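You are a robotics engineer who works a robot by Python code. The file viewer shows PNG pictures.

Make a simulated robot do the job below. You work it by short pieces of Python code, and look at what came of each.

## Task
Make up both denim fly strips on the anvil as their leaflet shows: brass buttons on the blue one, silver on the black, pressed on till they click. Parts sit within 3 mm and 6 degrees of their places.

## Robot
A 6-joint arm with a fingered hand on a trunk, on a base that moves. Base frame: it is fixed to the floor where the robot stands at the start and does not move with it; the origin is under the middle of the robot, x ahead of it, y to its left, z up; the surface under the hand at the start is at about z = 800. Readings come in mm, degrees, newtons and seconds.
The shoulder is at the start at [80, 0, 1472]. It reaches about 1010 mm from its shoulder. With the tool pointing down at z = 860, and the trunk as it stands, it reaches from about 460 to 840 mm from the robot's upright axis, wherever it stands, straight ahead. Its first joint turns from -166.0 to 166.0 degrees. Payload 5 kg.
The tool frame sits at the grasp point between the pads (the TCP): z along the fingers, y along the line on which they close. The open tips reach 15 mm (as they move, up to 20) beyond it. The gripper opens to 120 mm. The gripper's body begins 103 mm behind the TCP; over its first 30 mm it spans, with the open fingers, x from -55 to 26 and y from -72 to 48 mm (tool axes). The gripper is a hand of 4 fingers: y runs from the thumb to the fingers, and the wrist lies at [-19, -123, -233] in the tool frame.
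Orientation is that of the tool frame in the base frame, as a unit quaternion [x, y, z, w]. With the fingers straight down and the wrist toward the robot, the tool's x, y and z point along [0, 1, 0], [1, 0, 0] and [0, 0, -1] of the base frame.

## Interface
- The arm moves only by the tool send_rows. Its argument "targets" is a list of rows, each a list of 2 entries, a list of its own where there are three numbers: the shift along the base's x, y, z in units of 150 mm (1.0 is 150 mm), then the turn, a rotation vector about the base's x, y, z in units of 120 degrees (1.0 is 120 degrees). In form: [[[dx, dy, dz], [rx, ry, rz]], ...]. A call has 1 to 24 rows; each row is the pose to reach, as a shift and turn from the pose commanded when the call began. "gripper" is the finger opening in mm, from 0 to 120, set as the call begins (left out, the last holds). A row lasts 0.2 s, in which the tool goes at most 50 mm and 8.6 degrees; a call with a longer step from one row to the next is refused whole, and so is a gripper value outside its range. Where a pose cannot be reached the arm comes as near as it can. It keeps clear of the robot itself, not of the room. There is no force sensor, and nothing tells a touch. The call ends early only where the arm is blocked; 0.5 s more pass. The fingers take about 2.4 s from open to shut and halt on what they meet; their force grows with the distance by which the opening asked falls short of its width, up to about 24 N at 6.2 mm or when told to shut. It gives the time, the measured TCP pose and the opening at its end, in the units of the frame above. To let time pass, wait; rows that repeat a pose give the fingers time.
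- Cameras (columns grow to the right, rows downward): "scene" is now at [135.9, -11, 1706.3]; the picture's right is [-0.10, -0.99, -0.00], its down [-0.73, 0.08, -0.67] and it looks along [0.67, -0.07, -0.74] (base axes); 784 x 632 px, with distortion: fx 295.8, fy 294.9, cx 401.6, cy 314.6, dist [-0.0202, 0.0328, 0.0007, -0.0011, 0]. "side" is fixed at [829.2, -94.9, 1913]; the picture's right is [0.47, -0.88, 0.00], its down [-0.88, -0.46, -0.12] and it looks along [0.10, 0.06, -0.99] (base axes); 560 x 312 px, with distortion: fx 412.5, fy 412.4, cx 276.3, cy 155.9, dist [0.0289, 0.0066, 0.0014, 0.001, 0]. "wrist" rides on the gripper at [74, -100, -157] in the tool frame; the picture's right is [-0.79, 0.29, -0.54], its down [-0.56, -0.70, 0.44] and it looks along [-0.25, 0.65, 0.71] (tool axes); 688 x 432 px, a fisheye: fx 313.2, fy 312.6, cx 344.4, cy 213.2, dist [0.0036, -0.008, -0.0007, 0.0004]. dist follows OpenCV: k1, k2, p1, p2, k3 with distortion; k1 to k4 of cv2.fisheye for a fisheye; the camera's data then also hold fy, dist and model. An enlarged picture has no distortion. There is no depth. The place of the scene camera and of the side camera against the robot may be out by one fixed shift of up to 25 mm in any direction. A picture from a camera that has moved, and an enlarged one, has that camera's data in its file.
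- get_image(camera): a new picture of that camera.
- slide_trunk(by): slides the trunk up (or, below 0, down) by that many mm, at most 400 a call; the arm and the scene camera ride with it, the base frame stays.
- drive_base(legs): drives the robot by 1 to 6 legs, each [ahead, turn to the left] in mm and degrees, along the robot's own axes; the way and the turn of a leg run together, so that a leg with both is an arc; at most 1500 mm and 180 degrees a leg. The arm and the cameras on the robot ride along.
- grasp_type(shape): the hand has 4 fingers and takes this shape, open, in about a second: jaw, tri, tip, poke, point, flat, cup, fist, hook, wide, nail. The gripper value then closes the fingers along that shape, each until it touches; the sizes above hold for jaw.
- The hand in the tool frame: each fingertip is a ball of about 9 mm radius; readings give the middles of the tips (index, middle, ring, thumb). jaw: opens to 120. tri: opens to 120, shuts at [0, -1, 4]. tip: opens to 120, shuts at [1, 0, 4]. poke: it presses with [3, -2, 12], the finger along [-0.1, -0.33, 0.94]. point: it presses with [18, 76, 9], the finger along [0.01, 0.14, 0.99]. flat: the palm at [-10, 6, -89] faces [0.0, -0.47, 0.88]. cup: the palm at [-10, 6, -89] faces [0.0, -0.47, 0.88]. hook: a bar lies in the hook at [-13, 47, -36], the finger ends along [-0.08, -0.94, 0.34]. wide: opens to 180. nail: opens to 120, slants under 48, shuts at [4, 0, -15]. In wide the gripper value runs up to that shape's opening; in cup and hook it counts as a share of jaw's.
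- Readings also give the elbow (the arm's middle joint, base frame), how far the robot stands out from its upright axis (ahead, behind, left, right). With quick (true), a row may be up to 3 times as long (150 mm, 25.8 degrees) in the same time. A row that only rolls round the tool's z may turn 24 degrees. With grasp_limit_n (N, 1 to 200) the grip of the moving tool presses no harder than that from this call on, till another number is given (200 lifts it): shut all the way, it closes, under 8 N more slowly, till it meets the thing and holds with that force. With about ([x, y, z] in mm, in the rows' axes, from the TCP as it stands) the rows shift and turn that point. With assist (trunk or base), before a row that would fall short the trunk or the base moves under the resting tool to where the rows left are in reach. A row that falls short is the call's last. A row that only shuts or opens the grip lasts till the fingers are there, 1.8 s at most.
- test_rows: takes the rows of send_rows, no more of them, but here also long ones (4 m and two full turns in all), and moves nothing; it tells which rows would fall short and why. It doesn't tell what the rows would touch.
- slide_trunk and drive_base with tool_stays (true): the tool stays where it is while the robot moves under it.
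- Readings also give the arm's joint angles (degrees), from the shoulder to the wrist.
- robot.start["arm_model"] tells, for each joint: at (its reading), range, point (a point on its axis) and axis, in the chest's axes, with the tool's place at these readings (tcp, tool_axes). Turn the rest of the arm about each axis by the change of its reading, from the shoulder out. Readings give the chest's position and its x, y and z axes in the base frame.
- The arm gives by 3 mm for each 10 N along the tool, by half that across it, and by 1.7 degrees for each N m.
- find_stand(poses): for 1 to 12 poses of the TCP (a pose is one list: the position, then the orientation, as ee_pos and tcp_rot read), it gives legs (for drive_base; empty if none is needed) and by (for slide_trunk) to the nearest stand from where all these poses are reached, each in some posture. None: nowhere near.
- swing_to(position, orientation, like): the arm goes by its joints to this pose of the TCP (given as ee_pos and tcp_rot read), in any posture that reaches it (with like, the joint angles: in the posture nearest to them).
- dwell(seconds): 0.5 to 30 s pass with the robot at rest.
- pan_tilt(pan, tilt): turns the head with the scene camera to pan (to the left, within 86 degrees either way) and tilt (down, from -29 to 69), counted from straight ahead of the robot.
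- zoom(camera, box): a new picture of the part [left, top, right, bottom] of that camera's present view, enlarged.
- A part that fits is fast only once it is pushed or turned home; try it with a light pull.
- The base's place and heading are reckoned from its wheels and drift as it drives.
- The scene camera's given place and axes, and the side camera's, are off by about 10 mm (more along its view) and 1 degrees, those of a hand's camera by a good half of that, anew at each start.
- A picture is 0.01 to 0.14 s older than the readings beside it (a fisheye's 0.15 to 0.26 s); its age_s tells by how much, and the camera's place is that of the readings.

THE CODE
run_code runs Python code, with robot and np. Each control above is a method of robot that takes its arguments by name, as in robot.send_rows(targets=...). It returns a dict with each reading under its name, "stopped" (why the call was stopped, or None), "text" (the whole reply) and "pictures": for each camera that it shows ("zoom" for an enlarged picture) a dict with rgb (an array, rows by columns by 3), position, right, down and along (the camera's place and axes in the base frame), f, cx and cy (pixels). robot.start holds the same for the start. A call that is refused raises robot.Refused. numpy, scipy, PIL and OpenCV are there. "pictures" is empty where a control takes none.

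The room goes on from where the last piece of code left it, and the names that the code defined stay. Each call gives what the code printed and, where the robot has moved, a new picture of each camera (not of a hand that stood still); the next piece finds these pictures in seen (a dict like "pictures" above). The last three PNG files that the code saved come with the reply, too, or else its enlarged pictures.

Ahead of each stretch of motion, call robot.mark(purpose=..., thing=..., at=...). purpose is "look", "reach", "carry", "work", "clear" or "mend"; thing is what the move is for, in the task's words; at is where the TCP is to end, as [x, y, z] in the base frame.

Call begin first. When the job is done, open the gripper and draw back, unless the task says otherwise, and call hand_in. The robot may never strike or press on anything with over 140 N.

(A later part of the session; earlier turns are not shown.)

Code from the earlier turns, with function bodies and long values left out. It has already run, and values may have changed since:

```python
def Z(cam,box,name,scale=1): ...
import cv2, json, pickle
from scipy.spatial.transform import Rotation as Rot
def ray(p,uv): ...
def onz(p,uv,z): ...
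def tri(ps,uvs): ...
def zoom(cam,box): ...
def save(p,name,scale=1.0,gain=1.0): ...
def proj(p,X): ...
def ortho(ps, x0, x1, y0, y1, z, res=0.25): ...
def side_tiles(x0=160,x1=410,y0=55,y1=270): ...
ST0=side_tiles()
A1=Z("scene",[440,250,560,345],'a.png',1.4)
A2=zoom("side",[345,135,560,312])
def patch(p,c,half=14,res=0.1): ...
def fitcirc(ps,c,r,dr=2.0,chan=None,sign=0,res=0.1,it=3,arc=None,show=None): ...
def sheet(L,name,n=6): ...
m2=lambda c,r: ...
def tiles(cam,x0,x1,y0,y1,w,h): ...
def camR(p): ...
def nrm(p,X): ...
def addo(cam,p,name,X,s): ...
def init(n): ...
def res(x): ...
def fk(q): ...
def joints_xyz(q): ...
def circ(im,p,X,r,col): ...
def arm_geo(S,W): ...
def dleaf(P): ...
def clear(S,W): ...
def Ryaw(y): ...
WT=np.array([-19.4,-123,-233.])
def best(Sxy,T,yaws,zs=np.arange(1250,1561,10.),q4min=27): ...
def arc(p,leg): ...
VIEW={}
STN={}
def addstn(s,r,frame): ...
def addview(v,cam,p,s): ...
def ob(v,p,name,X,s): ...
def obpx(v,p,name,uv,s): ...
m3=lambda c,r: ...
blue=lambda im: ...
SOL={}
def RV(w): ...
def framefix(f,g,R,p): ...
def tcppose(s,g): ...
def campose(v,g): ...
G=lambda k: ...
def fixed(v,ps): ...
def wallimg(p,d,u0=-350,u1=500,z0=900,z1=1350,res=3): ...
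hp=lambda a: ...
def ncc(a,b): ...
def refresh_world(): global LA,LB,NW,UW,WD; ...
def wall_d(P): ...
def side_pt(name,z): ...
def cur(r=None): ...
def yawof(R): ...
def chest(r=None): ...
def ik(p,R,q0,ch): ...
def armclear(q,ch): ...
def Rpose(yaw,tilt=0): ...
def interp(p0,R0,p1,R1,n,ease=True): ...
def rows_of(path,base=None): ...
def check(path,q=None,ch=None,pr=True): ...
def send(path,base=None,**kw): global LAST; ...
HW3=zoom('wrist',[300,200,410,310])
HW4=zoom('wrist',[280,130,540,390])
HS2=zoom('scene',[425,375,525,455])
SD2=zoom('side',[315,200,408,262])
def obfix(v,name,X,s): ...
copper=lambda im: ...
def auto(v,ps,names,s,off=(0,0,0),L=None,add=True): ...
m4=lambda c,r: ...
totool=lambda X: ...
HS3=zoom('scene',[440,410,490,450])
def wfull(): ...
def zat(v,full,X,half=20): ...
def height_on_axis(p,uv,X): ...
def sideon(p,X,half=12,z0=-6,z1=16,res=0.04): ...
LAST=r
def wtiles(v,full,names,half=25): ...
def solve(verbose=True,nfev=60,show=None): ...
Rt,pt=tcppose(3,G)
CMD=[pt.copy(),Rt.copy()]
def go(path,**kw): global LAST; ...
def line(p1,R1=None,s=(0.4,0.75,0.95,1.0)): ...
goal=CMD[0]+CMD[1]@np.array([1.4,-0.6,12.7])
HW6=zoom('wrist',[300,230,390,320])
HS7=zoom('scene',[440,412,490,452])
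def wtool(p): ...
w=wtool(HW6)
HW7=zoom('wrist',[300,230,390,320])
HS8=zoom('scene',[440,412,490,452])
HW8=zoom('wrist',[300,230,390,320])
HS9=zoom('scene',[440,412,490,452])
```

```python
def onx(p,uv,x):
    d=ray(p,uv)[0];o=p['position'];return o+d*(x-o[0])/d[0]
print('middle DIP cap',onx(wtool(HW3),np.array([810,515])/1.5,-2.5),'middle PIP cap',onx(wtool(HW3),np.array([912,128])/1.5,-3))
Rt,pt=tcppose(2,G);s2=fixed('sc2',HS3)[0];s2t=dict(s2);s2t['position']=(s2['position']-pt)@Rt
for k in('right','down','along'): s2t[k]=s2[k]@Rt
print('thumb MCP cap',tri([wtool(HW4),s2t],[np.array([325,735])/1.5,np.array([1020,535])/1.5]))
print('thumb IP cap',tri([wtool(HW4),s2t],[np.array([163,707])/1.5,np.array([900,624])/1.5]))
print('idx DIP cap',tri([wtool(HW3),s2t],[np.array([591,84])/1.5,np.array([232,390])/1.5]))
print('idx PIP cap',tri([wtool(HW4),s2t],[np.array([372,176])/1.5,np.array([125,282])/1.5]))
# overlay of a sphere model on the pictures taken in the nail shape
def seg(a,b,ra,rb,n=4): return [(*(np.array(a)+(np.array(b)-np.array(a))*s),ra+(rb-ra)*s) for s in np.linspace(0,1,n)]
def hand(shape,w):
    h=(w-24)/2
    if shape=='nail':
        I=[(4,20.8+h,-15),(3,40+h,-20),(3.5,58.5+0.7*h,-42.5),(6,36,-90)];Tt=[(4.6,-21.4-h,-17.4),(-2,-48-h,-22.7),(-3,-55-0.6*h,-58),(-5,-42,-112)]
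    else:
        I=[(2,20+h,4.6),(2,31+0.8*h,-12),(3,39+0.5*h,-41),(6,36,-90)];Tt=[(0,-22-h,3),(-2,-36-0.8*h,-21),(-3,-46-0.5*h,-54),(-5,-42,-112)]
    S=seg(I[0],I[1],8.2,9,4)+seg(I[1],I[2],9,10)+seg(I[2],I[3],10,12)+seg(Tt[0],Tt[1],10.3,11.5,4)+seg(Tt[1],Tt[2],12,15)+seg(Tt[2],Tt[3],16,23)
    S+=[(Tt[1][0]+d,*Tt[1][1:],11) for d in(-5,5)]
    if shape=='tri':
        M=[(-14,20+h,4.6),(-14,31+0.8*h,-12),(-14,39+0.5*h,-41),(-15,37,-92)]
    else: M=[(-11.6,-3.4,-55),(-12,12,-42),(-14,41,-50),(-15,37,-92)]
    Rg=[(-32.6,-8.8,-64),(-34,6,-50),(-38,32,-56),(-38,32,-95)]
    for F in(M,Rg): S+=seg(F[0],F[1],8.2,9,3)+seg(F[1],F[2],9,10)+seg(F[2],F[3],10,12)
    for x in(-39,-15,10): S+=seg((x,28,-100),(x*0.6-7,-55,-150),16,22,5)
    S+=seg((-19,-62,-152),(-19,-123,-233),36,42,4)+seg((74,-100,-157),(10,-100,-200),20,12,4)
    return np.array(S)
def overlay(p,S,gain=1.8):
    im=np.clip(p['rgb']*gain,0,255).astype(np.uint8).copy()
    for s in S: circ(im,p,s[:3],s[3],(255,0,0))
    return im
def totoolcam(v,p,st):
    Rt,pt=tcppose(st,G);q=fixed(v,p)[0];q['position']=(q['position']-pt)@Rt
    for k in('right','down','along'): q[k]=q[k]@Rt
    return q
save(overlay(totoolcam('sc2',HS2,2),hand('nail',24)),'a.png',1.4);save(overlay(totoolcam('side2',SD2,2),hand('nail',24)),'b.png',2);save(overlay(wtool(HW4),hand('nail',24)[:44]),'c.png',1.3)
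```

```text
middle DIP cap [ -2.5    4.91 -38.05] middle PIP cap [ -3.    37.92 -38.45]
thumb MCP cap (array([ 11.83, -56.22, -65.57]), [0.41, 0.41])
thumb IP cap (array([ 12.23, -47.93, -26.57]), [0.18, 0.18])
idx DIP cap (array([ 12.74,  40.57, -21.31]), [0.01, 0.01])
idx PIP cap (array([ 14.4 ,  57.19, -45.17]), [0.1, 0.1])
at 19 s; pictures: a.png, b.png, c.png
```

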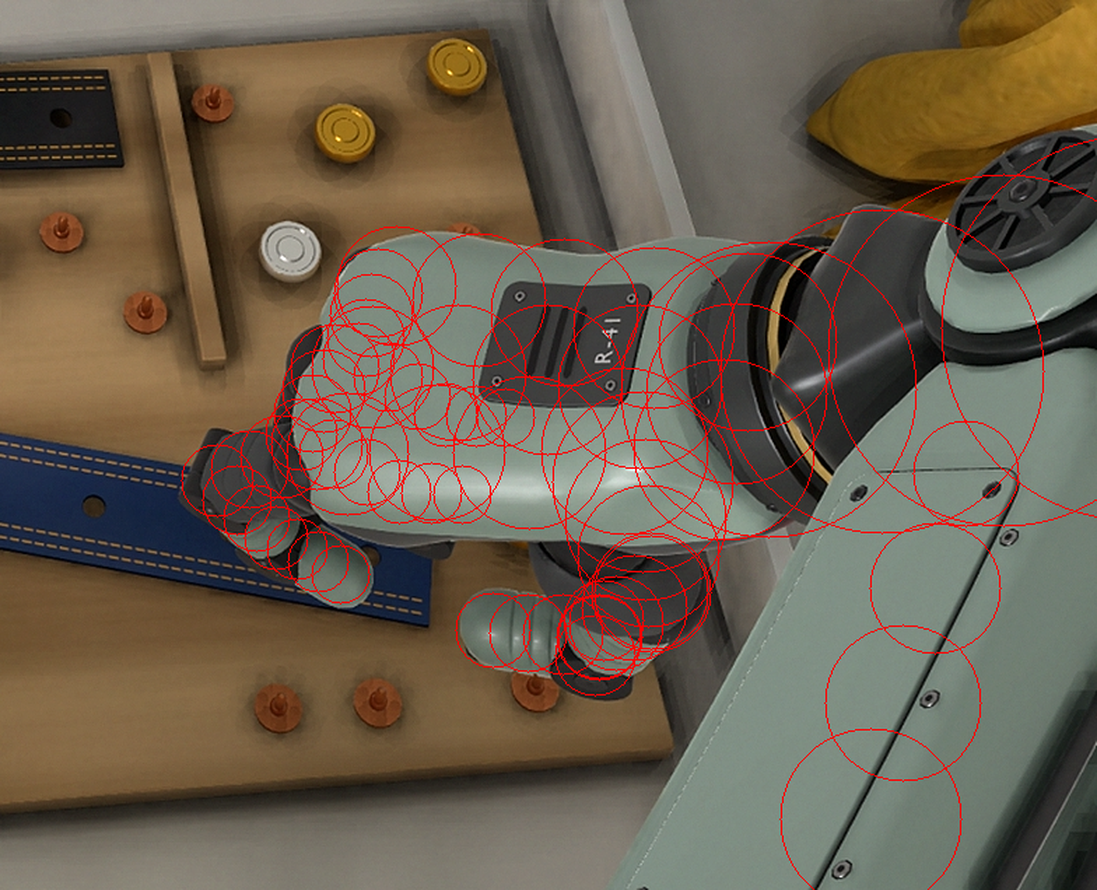

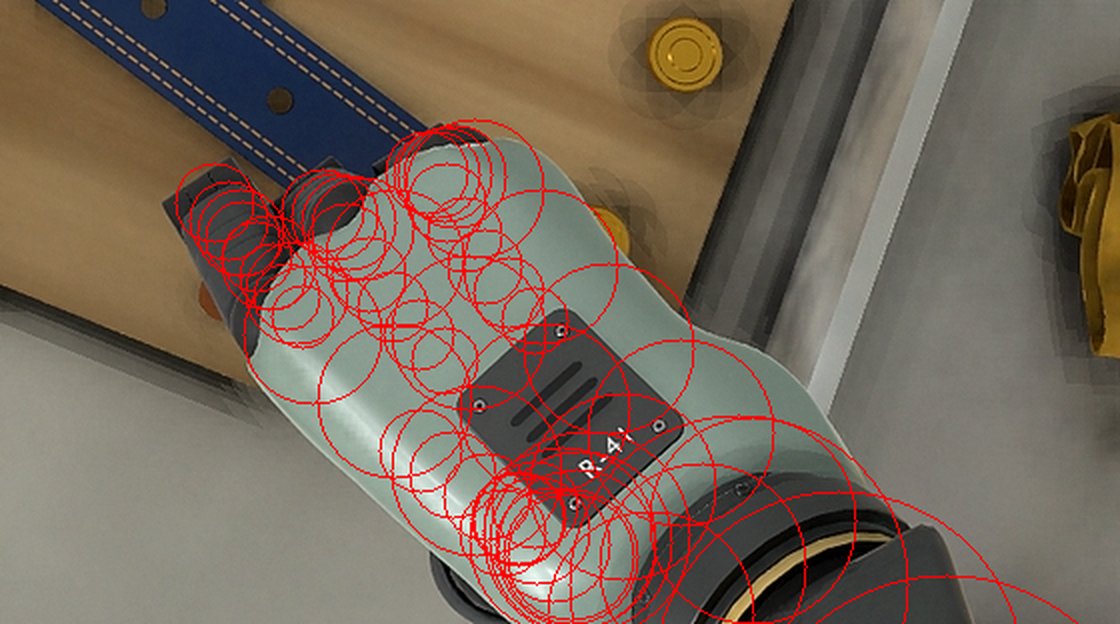

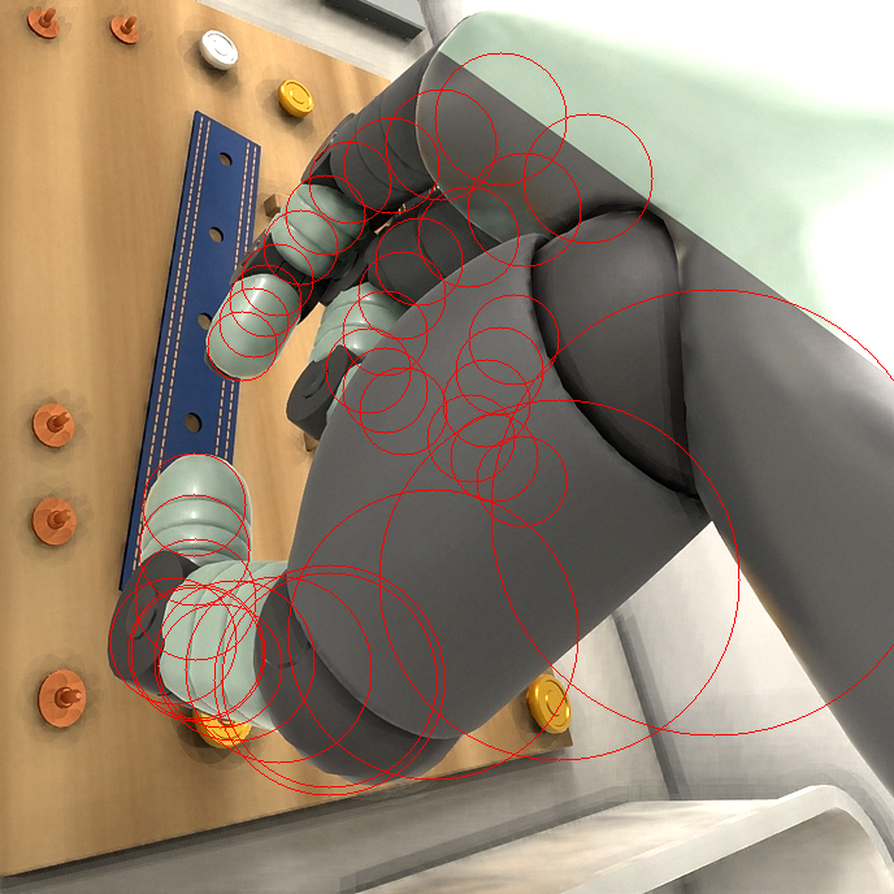

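```python
SD=solve(verbose=False);refresh_world()
for z in (872,880,888):
    a=onz(fixed('side',A2)[0],np.array([[770,92],[700,275],[600,565],[530,765]])/2.5,z)
    b=onz(fixed('sc0',A1)[0],np.array([[209,250],[400,590],[565,885]])/1.4,z)
    pa=np.polyfit(a[:,0],a[:,1],1);print(z,'side',pa,np.polyval(pa,[850,950,1050]),'scene off',b[:,1]-np.polyval(pa,b[:,0]))
print({k:SOL[k].round(1).tolist() for k in SOL if isinstance(k,str) and not k.startswith('h_')})
save(ortho(fixed('side',ST0),770,1110,-390,320,820,0.5),'a.png',gain=1.5)
```

```text
pitch 41.99031682019627
872 side [   0.13 -487.32] [-378.74 -365.97 -353.19] scene off [-3.09 -4.72 -5.59]
880 side [   0.13 -485.16] [-376.58 -363.81 -351.03] scene off [-0.81 -2.43 -3.29]
888 side [   0.13 -483.01] [-374.43 -361.65 -348.88] scene off [ 1.47 -0.13 -0.99]
{'B0': [947.5, -57.9, 820.1], 'B1': [1023.0, -278.5, 820.0], 'B2': [1049.1, -317.8, 820.1], 'B3': [951.5, -321.8, 820.2], 'B4': [895.2, -322.5, 820.6], 'H0': [907.6, -108.6, 813.2], 'H1': [901.5, -150.1, 813.1], 'H2': [895.4, -191.6, 813.2], 'H3': [889.3, -233.2, 813.1], 'H4': [883.1, -274.8, 813.1], 'K0': [1011.9, -60.0, 828.4], 'K1': [1016.9, -101.3, 824.1], 'K2': [1021.7, -143.2, 819.9], 'K3': [1026.5, -184.8, 815.6], 'LTL': [657.6, 209.3, 1065.5], 'LTR': [666.5, -210.8, 1066.1], 'P0': [1010.8, 260.3, 815.2], 'P1': [1015.8, 218.7, 815.2], 'P2': [1020.8, 177.0, 815.2], 'P3': [1025.9, 135.3, 815.2], 'P4': [1031.0, 93.6, 815.3], 'P5': [957.7, 232.8, 815.2], 'P6': [962.8, 191.1, 815.2], 'P7': [967.8, 149.4, 815.2], 'P8': [972.9, 107.7, 815.2], 'S1': [974.4, -105.3, 820.7], 'S2': [971.4, -151.7, 820.6], 'S3': [979.4, -257.0, 820.7], 'T4': [845.7, -320.4, 813.3], 'T5': [987.6, -314.8, 813.3], 'T7': [986.5, -184.0, 813.3], 'aFR': [1066.6, 61.1, 815.7], 'aNR': [948.4, 47.1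, 813.8], 'boxFL': [885.9, 219.8, 874.2], 'boxFR': [888.4, 103.8, 874.4], 'cBL': [1028.6, 0.8, 811.4], 'cBR': [1067.8, -331.8, 811.4], 'cNR': [828.9, -359.4, 811.3], 'rib2f': [1049.9, -218.1, 819.9], 'rib2n': [941.3, -230.4, 819.6], 'tubFL': [1122.8, -350.5, 879.2], 'T0': [855.3, -58.9, 813.3], 'T1': [818.4, -76.2, 813.3], 'T2': [836.8, -244.2, 813.4], 'T3': [839.4, -273.6, 813.3], 'T6': [1035.3, -235.5, 813.3], 'T8': [959.7, -210.2, 813.3]}
at 19 s; pictures: a.png
```

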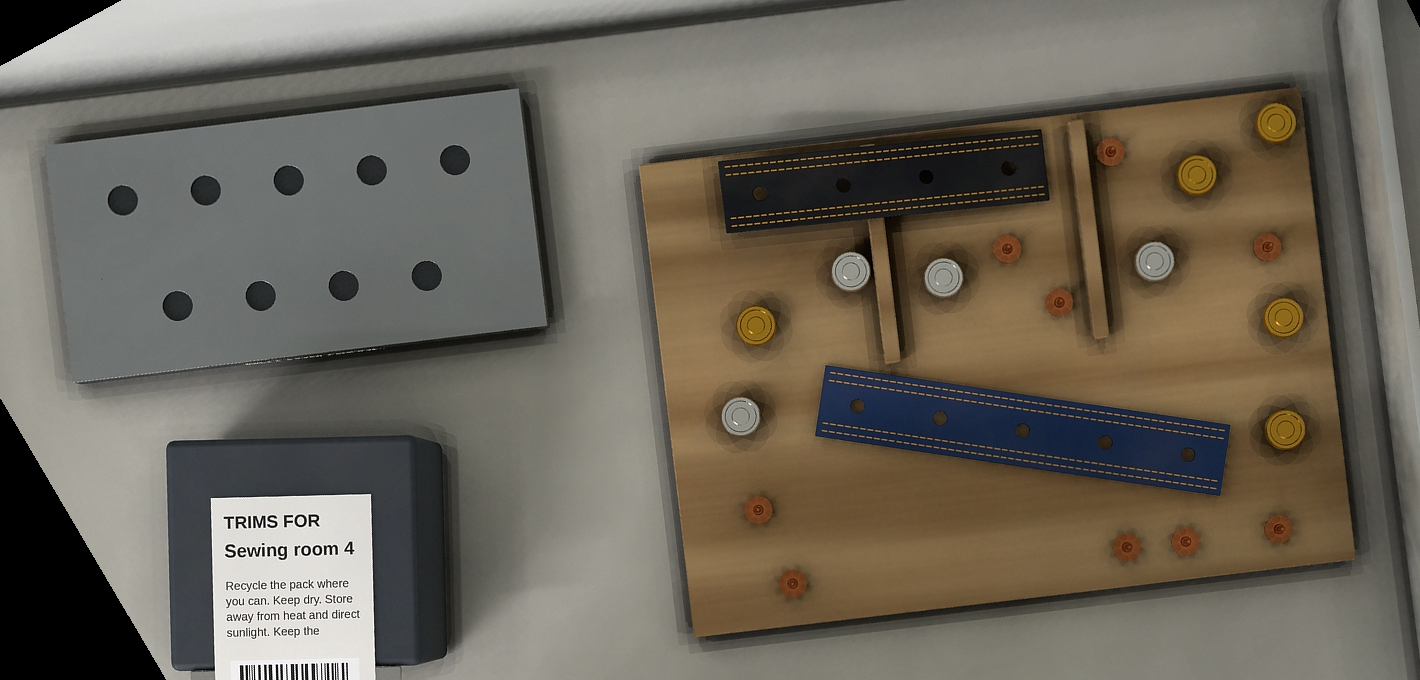

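```python
def hand(shape,w):
    h=(w-24)/2
    if shape=='nail':
        I=[(4,20.8+h,-15),(3,40.5+h,-21.3),(4,57.5+0.7*h,-45),(6,36,-90)];Tt=[(4.6,-21.4-h,-17.4),(-1,-48-h,-26.5),(-2,-56-0.6*h,-65),(-5,-42,-112)]
    else:
        I=[(2,20+h,4.6),(2,31+0.8*h,-12),(3,39+0.5*h,-41),(6,36,-90)];Tt=[(0,-22-h,3),(-2,-36-0.8*h,-21),(-3,-46-0.5*h,-56),(-5,-42,-112)]
    if shape=='tri': I=[(9,*I[0][1:]),(9,*I[1][1:]),(8,*I[2][1:]),I[3]]
    S=seg(I[0],I[1],8.2,9,4)+seg(I[1],I[2],9,10)+seg(I[2],I[3],10,12)+seg(Tt[0],Tt[1],10.3,11.5,4)+seg(Tt[1],Tt[2],12,15)+seg(Tt[2],Tt[3],16,23)
    S+=[(Tt[1][0]+d,*Tt[1][1:],11) for d in(-4,4)]+[(I[j][0]+d,*I[j][1:],9.3) for d in(-3,3) for j in (1,2)]
    if shape=='tri': M=[(-10,20+h,4.6),(-11,31+0.8*h,-12),(-13,39+0.5*h,-41),(-15,37,-92)]
    else: M=[(-11.6,-3.4,-55),(-12,5,-38),(-14,39,-42),(-15,37,-92)]
    Rg=[(-32.6,-8.8,-64),(-34,0,-47),(-38,31,-50),(-38,32,-95)]
    for F in(M,Rg): S+=seg(F[0],F[1],8.2,9,3)+seg(F[1],F[2],9,10)+seg(F[2],F[3],10,12)
    for x in(-41,-15,10): S+=seg((x,26,-100),(x*0.6-7,-55,-150),16,22,5)
    S+=seg((-19,-62,-152),(-19,-123,-233),36,48,4)+seg((74,-100,-157),(10,-100,-200),20,12,4)
    return np.array(S)
ZB=811.4;ZA=815.2
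PART={}
for i in range(9): PART['T%d'%i]=np.array([*SOL['T%d'%i][:2],ZB])
for k in ['B0','B1','B2','B3','B4','S1','S2','S3']: PART[k]=np.array([*SOL[k][:2],ZB])
PART['S0']=np.array([*side_pt('S0',819.5)[:2],ZB])
POK={i:SOL['P%d'%i].copy() for i in range(9)}
def dcyl(P,c,r,h):
    a=np.hypot(P[:,0]-c[0],P[:,1]-c[1])-r;b=P[:,2]-(c[2]+h);return np.hypot(np.maximum(a,0),np.maximum(b,0))+np.minimum(np.maximum(a,b),0)
def dbox(P,a,b,hw,z0,z1=None):
    a=np.array(a[:2]);b=np.array(b[:2]);L=np.linalg.norm(b-a);u=(b-a)/L;s=(P[:,:2]-a)@u;t=np.abs((P[:,:2]-a)@[-u[1],u[0]])-hw
    top=z0 if z1 is None else z0+(z1-z0)*np.clip(s/L,0,1);q=np.stack([np.maximum(-s,s-L),t,P[:,2]-top],1)
    return np.linalg.norm(np.maximum(q,0),axis=1)+np.minimum(q.max(1),0)
def ext(a,b,e): u=(b-a)/np.linalg.norm(b-a);return a-u*e,b+u*e
BOX={'rib1':((929,-126.5),(1038,-113.5),4,819.8),'rib2':((941,-230.5),(1050,-218),4,819.8),'box':((887,162),(772,160),60,875),'tub':((1130,-340.5-150),(420,-431-150),148.8,882)}
a,b=ext(SOL['H0'],SOL['H4'],18.3);BOX['blue']=(a,b,17.9,813.3)
a,b=ext(SOL['K0'],SOL['K3'],18.3);BOX['black']=(a,b,17.9,a[2],b[2])
def clearances(p,R,shape,w,skip=()):
    S=hand(shape,w);P=S[:,:3]@R.T+p;r=S[:,3];out={'wall':(wall_d(P)-r).min(),'leafH':(dleaf(P)-r).min()}
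    for k,v in BOX.items():
        if k not in skip: out[k]=(dbox(P,*v)-r).min()
    for k,c in PART.items():
        if k in skip: continue
        out[k]=(np.minimum(dcyl(P,c,7,1.9),dcyl(P,c,1.8,11.5))-r).min() if k[0]=='T' else (dcyl(P,c,10,9.3)-r).min()
    return out
def worst(c,n=2): return ' '.join('%s %.0f'%(k,v) for k,v in sorted(c.items(),key=lambda kv:kv[1])[:n])
def shoulder(): c,A=chest();return c+A@[80,0,0]
def armopt(p,R,zs=np.arange(1380,1561,10.),q4min=24,Sxy=None):
    Sxy=shoulder()[:2] if Sxy is None else Sxy
    W=p+R@WT;S=np.array([[*Sxy,z] for z in zs]);c,q4,fd=clear(S,np.broadcast_to(W,S.shape))
    q6=np.degrees(np.arccos(fd@(R@[0,0.6,0.8])));c=np.where((q4>=q4min)&(q6<113),c,-999);j=c.argmax();return round(float(c[j])),int(zs[j]),round(float(q4[j]))
NC=np.array([4.3,-0.3,-7.0])   # pinch point at nail level
PART['T3']=PART['T3']+[4.2,-1.3,0]
for k in ['T3','T2','T4','T0','T1','T7','T8','T6','T5']:
    print(k)
    for y in range(-150,181,10):
        R=Rpose(y);p=PART[k]-R@NC;c=clearances(p,R,'nail',24,skip=(k,));a=armopt(p,R)
        if min(c.values())>-2.5 and a[0]>0: print('   ',y,worst(c),a)
```

```text
T3
    -150 blue -1 T2 17 (59, 1560, 26)
    -140 blue 1 T2 13 (30, 1560, 37)
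    -130 blue 3 T2 10 (8, 1560, 45)
    20 blue -2 T2 21 (9, 1560, 71)
    30 blue -1 T2 18 (16, 1560, 67)
    40 blue 0 T2 15 (20, 1560, 62)
    50 blue 2 T2 11 (24, 1560, 57)
    60 blue 3 T4 7 (29, 1560, 50)
    70 T4 0 T2 4 (37, 1560, 43)
    120 T2 -1 blue 2 (43, 1510, 29)
    130 blue 0 T2 2 (37, 1500, 30)
    140 blue -1 B4 5 (45, 1500, 27)
    150 blue -2 B4 9 (48, 1500, 26)
    160 blue -2 T2 12 (44, 1500, 27)
    170 blue -2 T2 14 (56, 1510, 24)
    180 blue -2 T2 14 (38, 1510, 31)
T2
    -150 blue 4 T3 18 (40, 1560, 33)
    -140 blue 6 T3 15 (19, 1560, 41)
    -130 blue 9 T3 11 (1, 1560, 48)
    40 blue 3 T3 13 (5, 1560, 67)
    50 blue 5 T3 10 (7, 1560, 62)
    60 T3 7 blue 9 (10, 1560, 57)
    70 T3 3 blue 14 (14, 1560, 51)
    80 T3 -2 T4 17 (22, 1560, 45)
    120 T3 -1 blue 4 (39, 1530, 31)
    130 T3 2 blue 4 (56, 1530, 24)
    140 blue 2 T3 5 (46, 1520, 28)
    150 blue 1 T3 8 (53, 1520, 26)
    160 blue 1 T3 11 (52, 1520, 26)
    170 blue 1 T3 14 (44, 1520, 30)
    180 blue 1 T3 18 (51, 1530, 28)
T4
    -150 blue 4 B4 10 (59, 1550, 25)
    -140 blue 3 tub 13 (42, 1560, 32)
    -130 blue 2 tub 5 (15, 1560, 42)
    20 B4 -2 blue 8 (34, 1560, 65)
    30 B4 4 blue 4 (40, 1560, 60)
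    40 blue 3 tub 4 (45, 1560, 54)
    140 tub 3 B4 5 (39, 1470, 29)
    150 B4 -0 tub 11 (35, 1470, 29)
T0
    -130 T1 3 S0 12 (52, 1560, 27)
    -120 T1 9 S0 17 (25, 1560, 37)
    -110 T1 14 S0 20 (4, 1560, 45)
    100 blue 14 S0 22 (5, 1560, 46)
    110 blue 9 S0 22 (25, 1560, 39)
    120 blue 7 S0 23 (50, 1560, 30)
    130 blue 6 S0 20 (60, 1550, 27)
    140 blue 6 S0 14 (66, 1540, 24)
    150 S0 7 blue 8 (66, 1530, 24)
    160 S0 1 blue 12 (57, 1520, 27)
T1
    -140 T0 2 S0 29 (15, 1560, 42)
    120 T0 20 blue 31 (5, 1560, 47)
    130 T0 21 blue 27 (19, 1560, 41)
    140 T0 21 blue 23 (33, 1560, 36)
    150 T0 17 blue 22 (47, 1560, 31)
    160 T0 13 blue 21 (58, 1560, 28)
    170 T0 8 blue 21 (64, 1560, 25)
    180 T0 2 S0 20 (63, 1560, 25)
T7
T8
T6
    0 rib2 -1 S3 0 (34, 1560, 34)
    10 S3 -1 rib2 3 (55, 1560, 25)
    20 S3 -1 rib2 -0 (46, 1540, 28)
T5
at 19 s; pictures: none, as the robot has not moved
```

```python
R=Rpose(57);goal=PART['T3']-R@NC+[0,0,14]
robot.mark(purpose='mend',thing='first tack, gripped anew with the nails',at=goal.tolist())
LAST=robot.grasp_type(shape='nail')
mid=goal.copy();mid[2]=842
path=line(mid,R,s=np.linspace(0,1,10)[1:]);path+=[(mid+(goal-mid)*k,R) for k in (0.25,0.6,0.9,1.0,1.0)]
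print(check(path,pr=False)[0],check([(goal-[0,0,15],R)],pr=False)[0])
r=go(path,gripper=24)
HW=zoom('wrist',[305,220,405,320]);save(HW,'a.png',1.4,2.2)
HS=zoom('scene',[440,412,490,452]);save(HS,'b.png',1.5,2.2)
```

```text
27.479852814849764 26.385370413119176
t 23.5 pos [ 846.3 -275.2  817.8] err [-1.02  1.76 -0.6 ] rot err [ 0.11 -0.03 -0.1 ] width 24.3 stopped None chest z 1558.7 q [43.6, 16.9, 0.0, 57.5, 37.8, -79.1, -101.5]
  tips [4.7, 20.7, -15.3] [2.9, -22.9, -17.0]
at 23 s; pictures: scene, wrist, side, a.png, b.png
```

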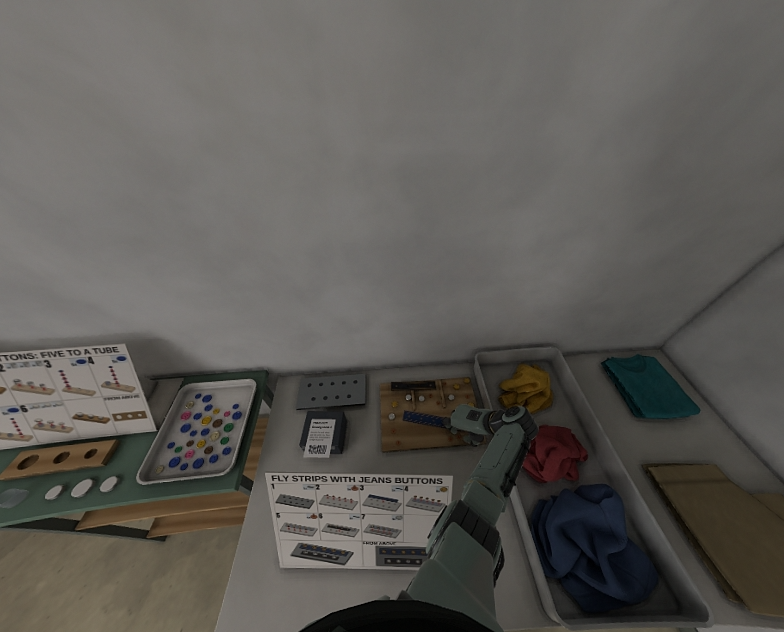

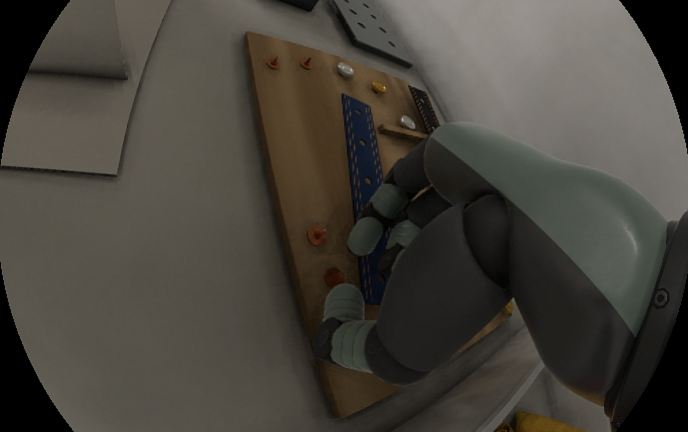

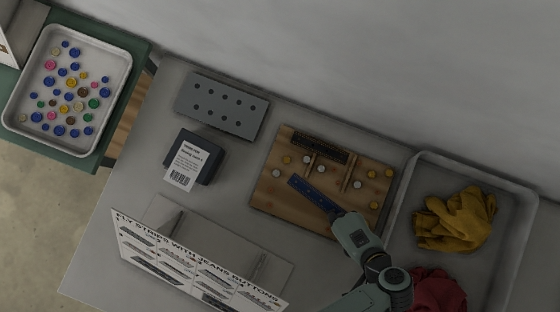

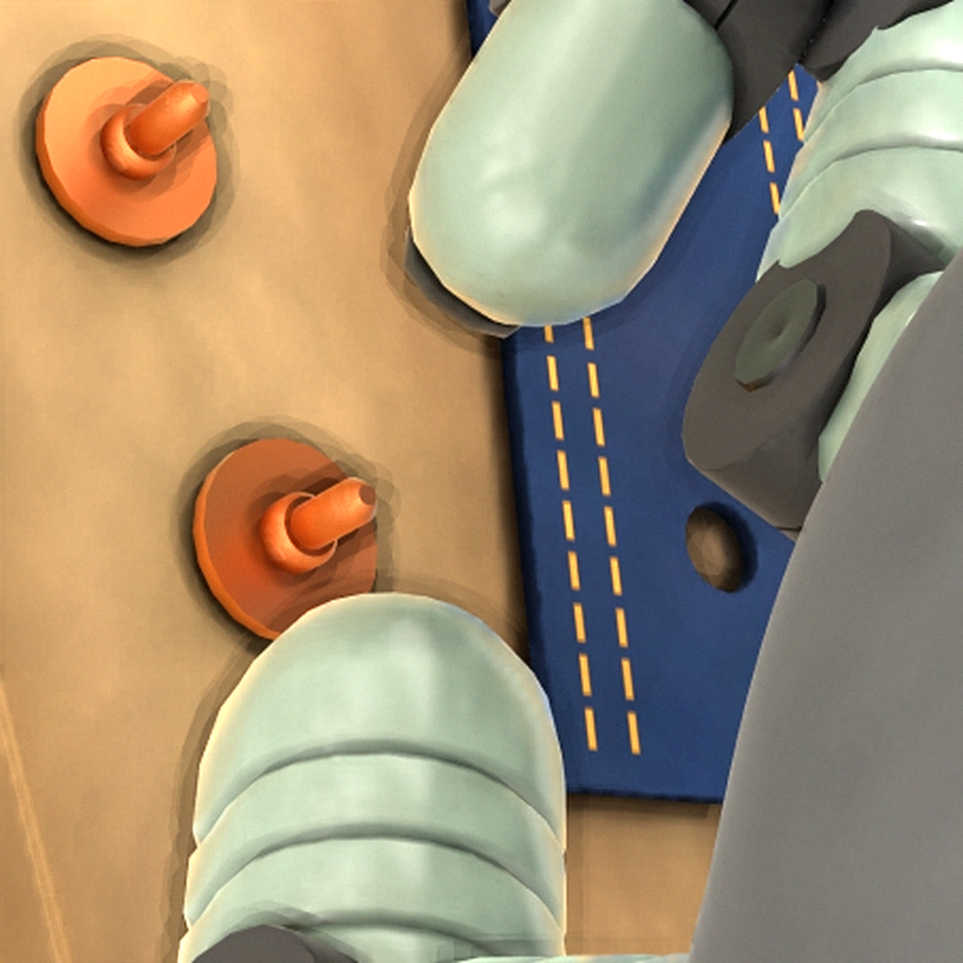

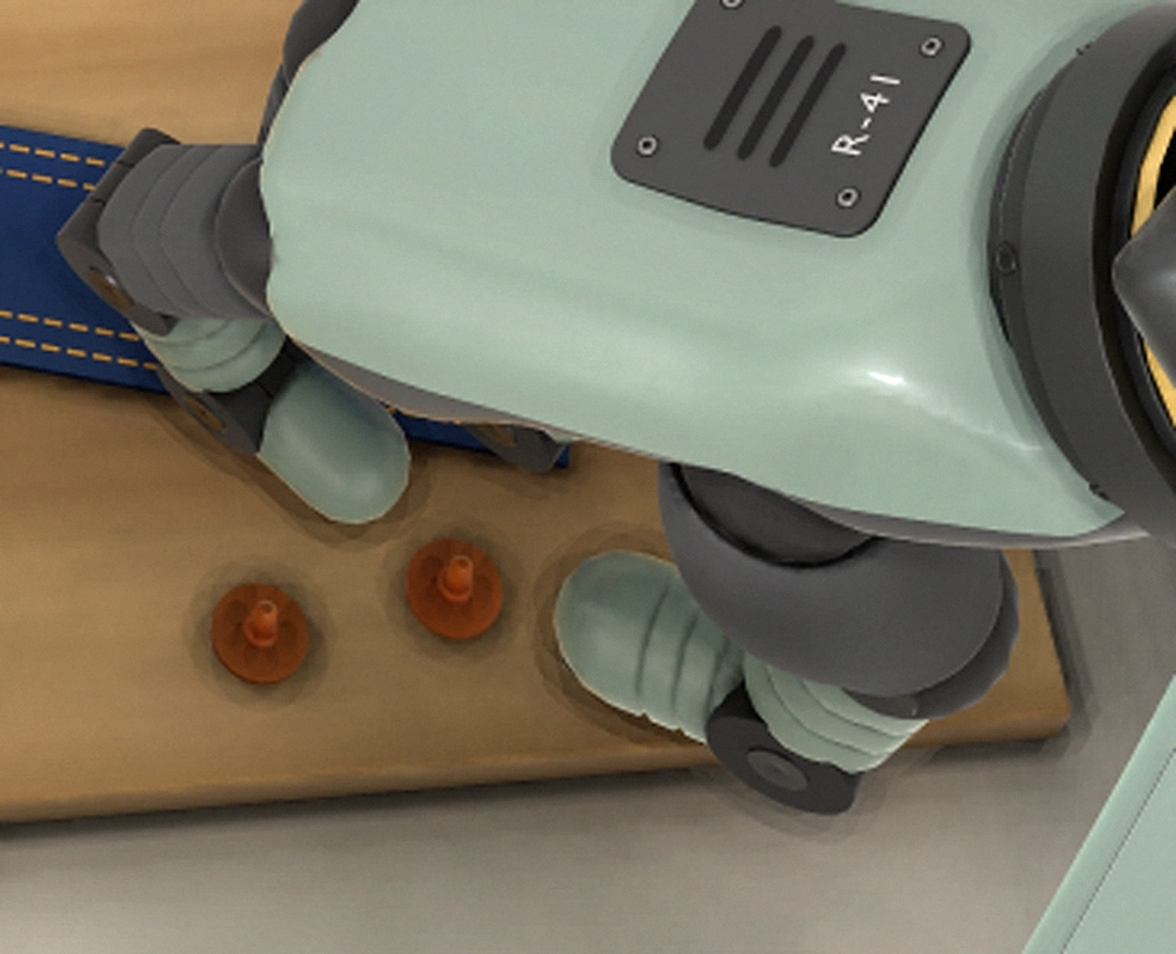

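```python
tch=lambda im:im[...,0]-0.9*im[...,1]
def tack_in_tool(pic,guess,arc=None,name='a.png',L=None,r=7.0):
    w=wtool(pic);Ls=[] if L is None else L
    c,rr,e=fitcirc([w],guess,r,2.5,sign=-1,chan=tch,arc=arc,show=Ls)
    c,rr,e=fitcirc([w],c,r,0.8,sign=-1,chan=tch,arc=arc,show=Ls)
    return c,rr,e
zt=0.5*(LAST['ee_pos'][2]+CMD[0][2])-813.3
L=[];print(zt,tack_in_tool(HW,[4,0,zt],L=L),onz(wtool(HW),np.array([366,494])/1.4,zt-9.5))
p,R=cur();g=(SOL['T2']-p)@R;print('T2 predicted',g,tack_in_tool(HW,[g[0],g[1],zt],L=L))
sheet([cv2.resize(l,(400,400)) for l in L],'a.png',4)
```

```text
4.7999999999999545 (array([4.43, 1.36, 4.8 ]), np.float64(7.288865875712327), 0.10452750420724755) [[ 4.29  1.79 -4.7 ]]
T2 predicted [24.91 20.8   4.48] (array([26.18, 21.2 ,  4.8 ]), np.float64(7.297570676863041), 0.14881243223136806)
at 23 s; pictures: a.png
```

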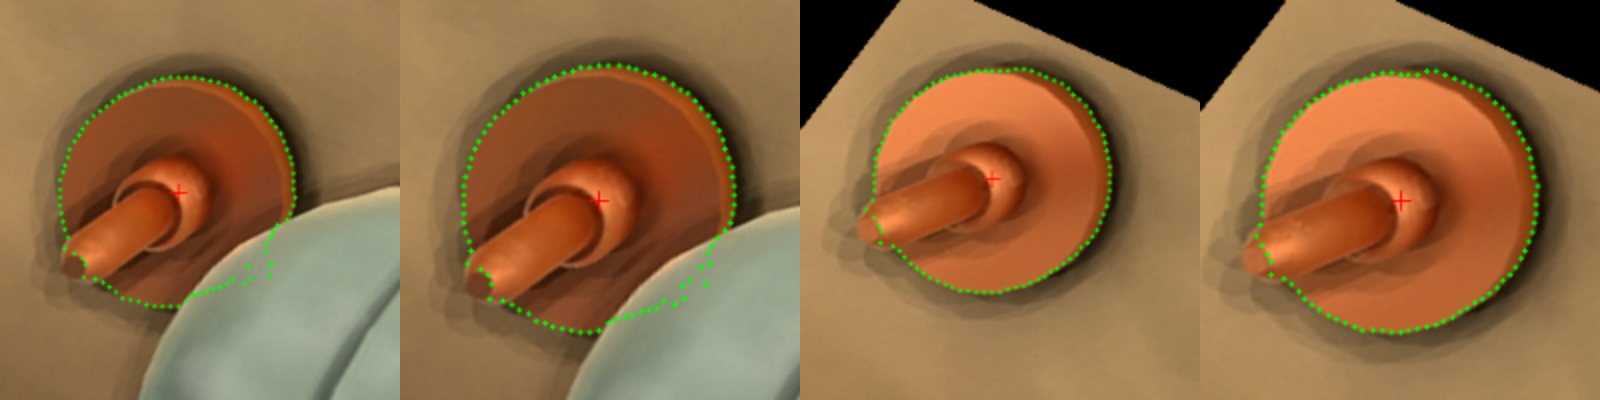

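```python
goal=CMD[0]+CMD[1]@np.array([0.2,2.2,14.2])
robot.mark(purpose='mend',thing='first tack, gripped anew with the nails',at=goal.tolist())
path=[(CMD[0]+CMD[1]@np.array(d),CMD[1]) for d in [(0.2,1.6,5),(0.2,2.2,10),(0.2,2.2,13),(0.2,2.2,14.2),(0.2,2.2,14.2)]]
r=go(path)
HWb=zoom('wrist',[305,220,405,320]);save(HWb,'a.png',1.4,2.2)
print(tack_in_tool(HWb,[4,0,-8.4]))
```

```text
t 24.5 pos [ 847.8 -273.6  804.6] err [-0.55  1.4   0.4 ] rot err [ 0.11 -0.03 -0.1 ] width 24.8 stopped None chest z 1558.7 q [43.3, 18.1, 0.0, 53.2, 38.3, -76.5, -103.3]
  tips [4.7, 20.7, -15.3] [2.9, -22.9, -17.0]
(array([ 4.39, -0.25, -8.4 ]), np.float64(7.323666554638868), 0.14874524248848148)
at 25 s; pictures: scene, wrist, side, a.png
```

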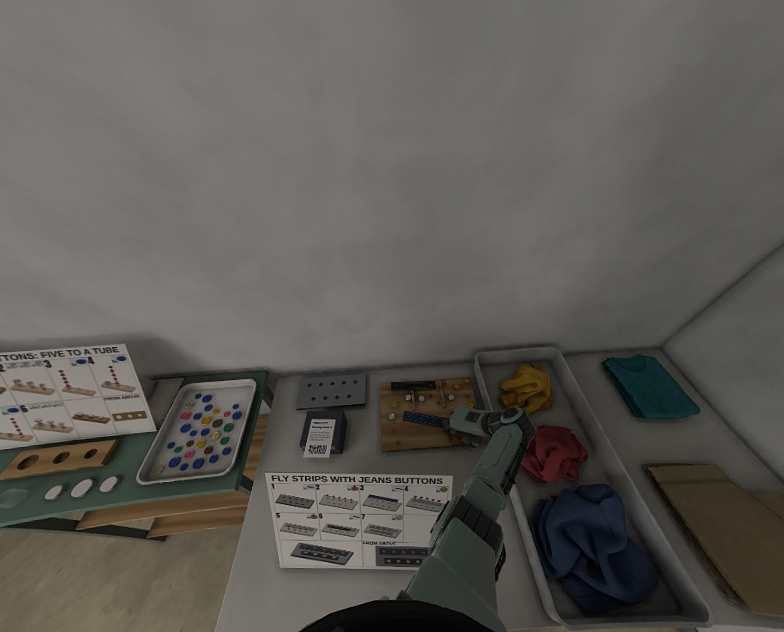

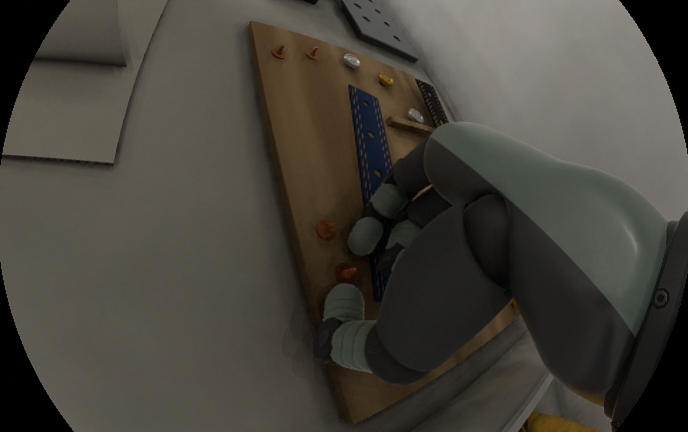

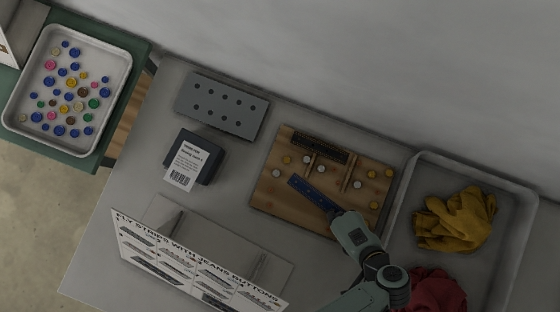

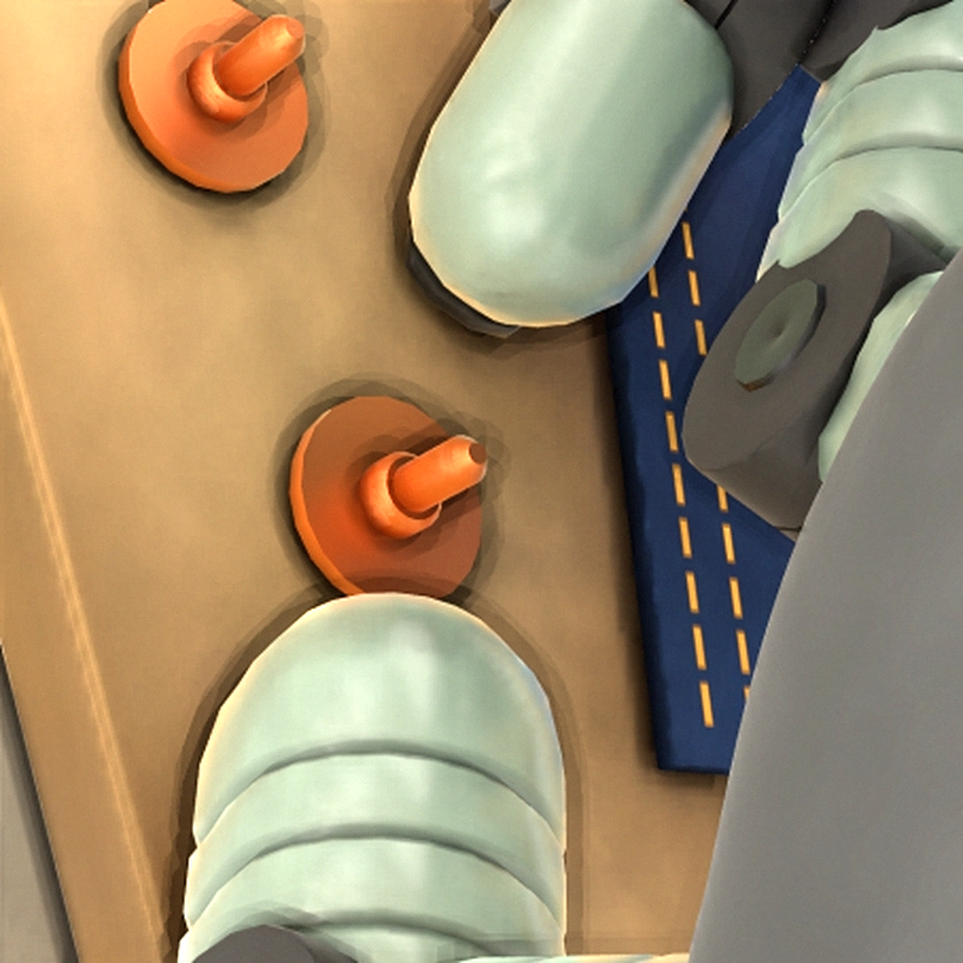

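```python
def shift(a,b,box):
    x0,y0,x1,y1=[int(v) for v in box];A=a['rgb'].mean(2).astype(np.float32);B=b['rgb'].mean(2).astype(np.float32)
    A=cv2.Laplacian(cv2.GaussianBlur(A,(0,0),2),-1);B=cv2.Laplacian(cv2.GaussianBlur(B,(0,0),2),-1)
    m=cv2.matchTemplate(B,A[y0:y1,x0:x1],cv2.TM_CCOEFF_NORMED);_,v,_,(u,w)=cv2.minMaxLoc(m)
    du=dv=0
    if 0<u<m.shape[1]-1: du=0.5*(m[w,u-1]-m[w,u+1])/(m[w,u-1]-2*m[w,u]+m[w,u+1])
    if 0<w<m.shape[0]-1: dv=0.5*(m[w-1,u]-m[w+1,u])/(m[w-1,u]-2*m[w,u]+m[w+1,u])
    return round(float(u+du-x0),1),round(float(w+dv-y0),1),round(v,2)
r=go(line(CMD[0]-[0,0,1.5],s=(0.7,1,1)))
HWc=zoom('wrist',[305,220,405,320]);save(HWc,'a.png',1.4,2.2)
print('tack',shift(HWb,HWc,[200,280,350,400]),'index',shift(HWb,HWc,[280,120,430,250]),'thumb',shift(HWb,HWc,[130,480,410,660]))
w=wtool(HWc);print('px per mm of descent',proj(w,[4,0,-9.5])-proj(w,[4,0,-8.5]))
```

```text
t 25.4 pos [ 849.1 -274.3  804.2] err [0.75 0.7  1.5 ] rot err [ 0.22 -0.07 -0.1 ] width 24.8 stopped None chest z 1558.7 q [43.3, 18.2, 0.0, 52.8, 38.4, -76.4, -103.4]
  tips [4.7, 20.7, -15.3] [2.9, -22.9, -17.0]
tack (4.0, 0.5, 0.97) index (1.3, -0.1, 0.98) thumb (0.0, -0.0, 1.0)
px per mm of descent [[ 6.12 -3.32]]
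at 25 s; pictures: scene, wrist, side, a.png
```

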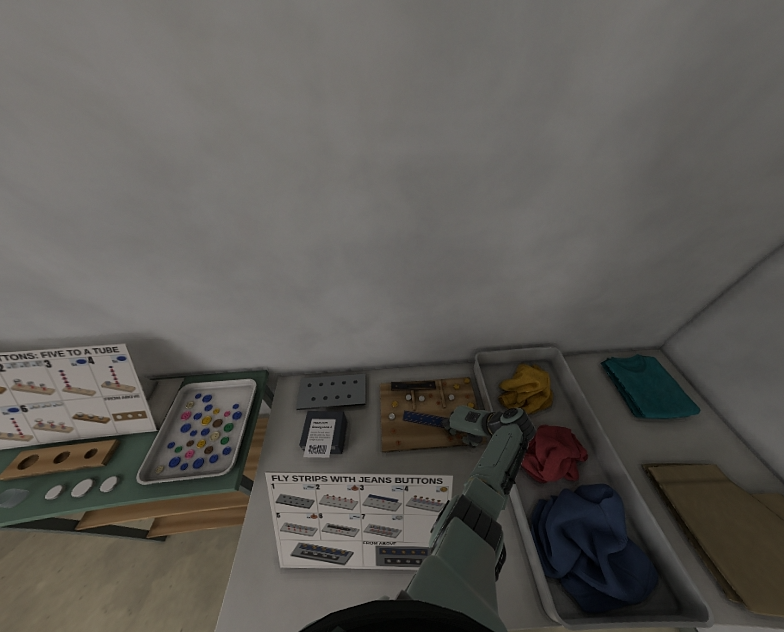

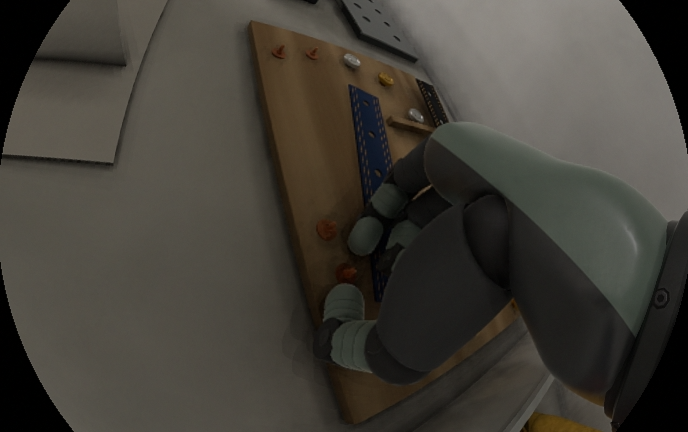

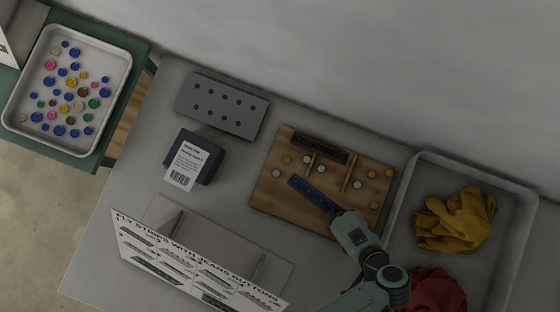

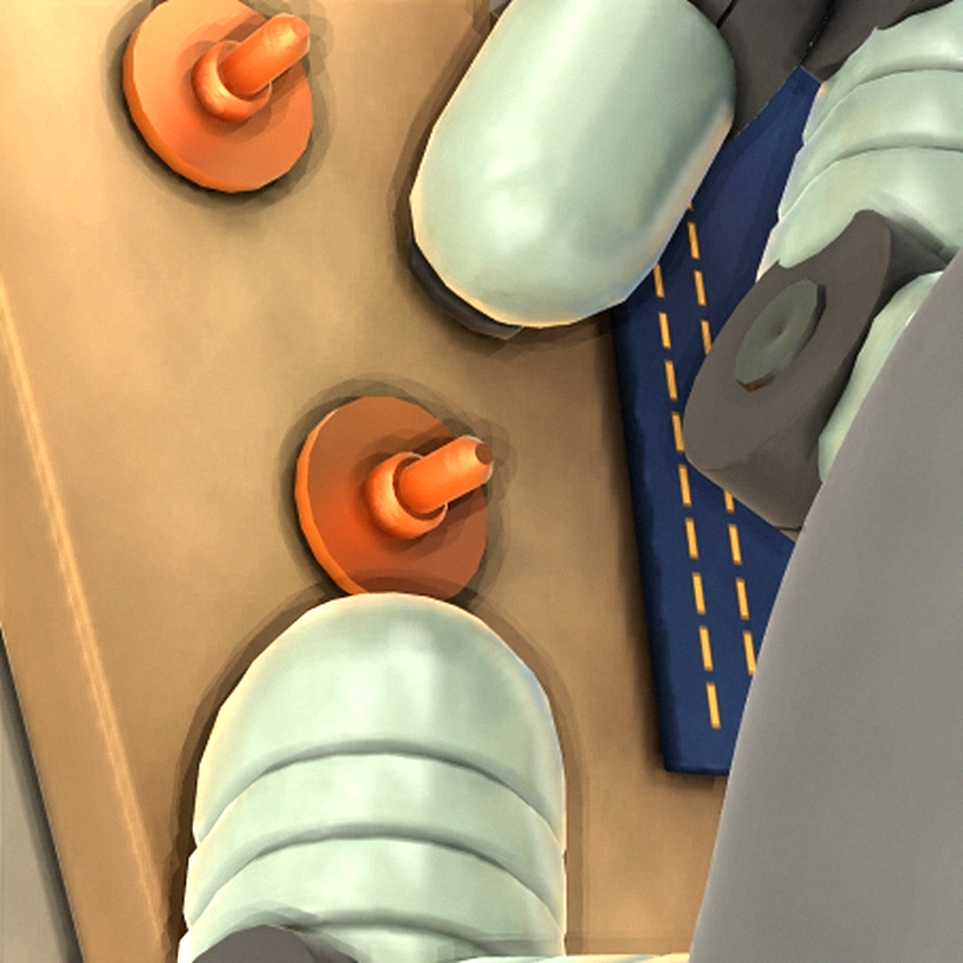

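```python
r=go([(CMD[0],CMD[1])],gripper=0,grasp_limit_n=5)
HWd=zoom('wrist',[305,220,405,320]);save(HWd,'a.png',1.4,2.2)
HS=zoom('scene',[440,412,490,452]);save(HS,'b.png',1.5,2.2)
```

```text
t 26.5 pos [ 849.6 -274.   804.5] err [1.25 1.   1.8 ] rot err [ 0.11 -0.03 -0.1 ] width 7.1 stopped None chest z 1558.7 q [43.2, 18.2, 0.0, 52.9, 38.4, -76.4, -103.3]
  tips [5.1, 10.5, -14.7] [2.7, -16.4, -16.5]
at 27 s; pictures: scene, wrist, side, a.png, b.png
```

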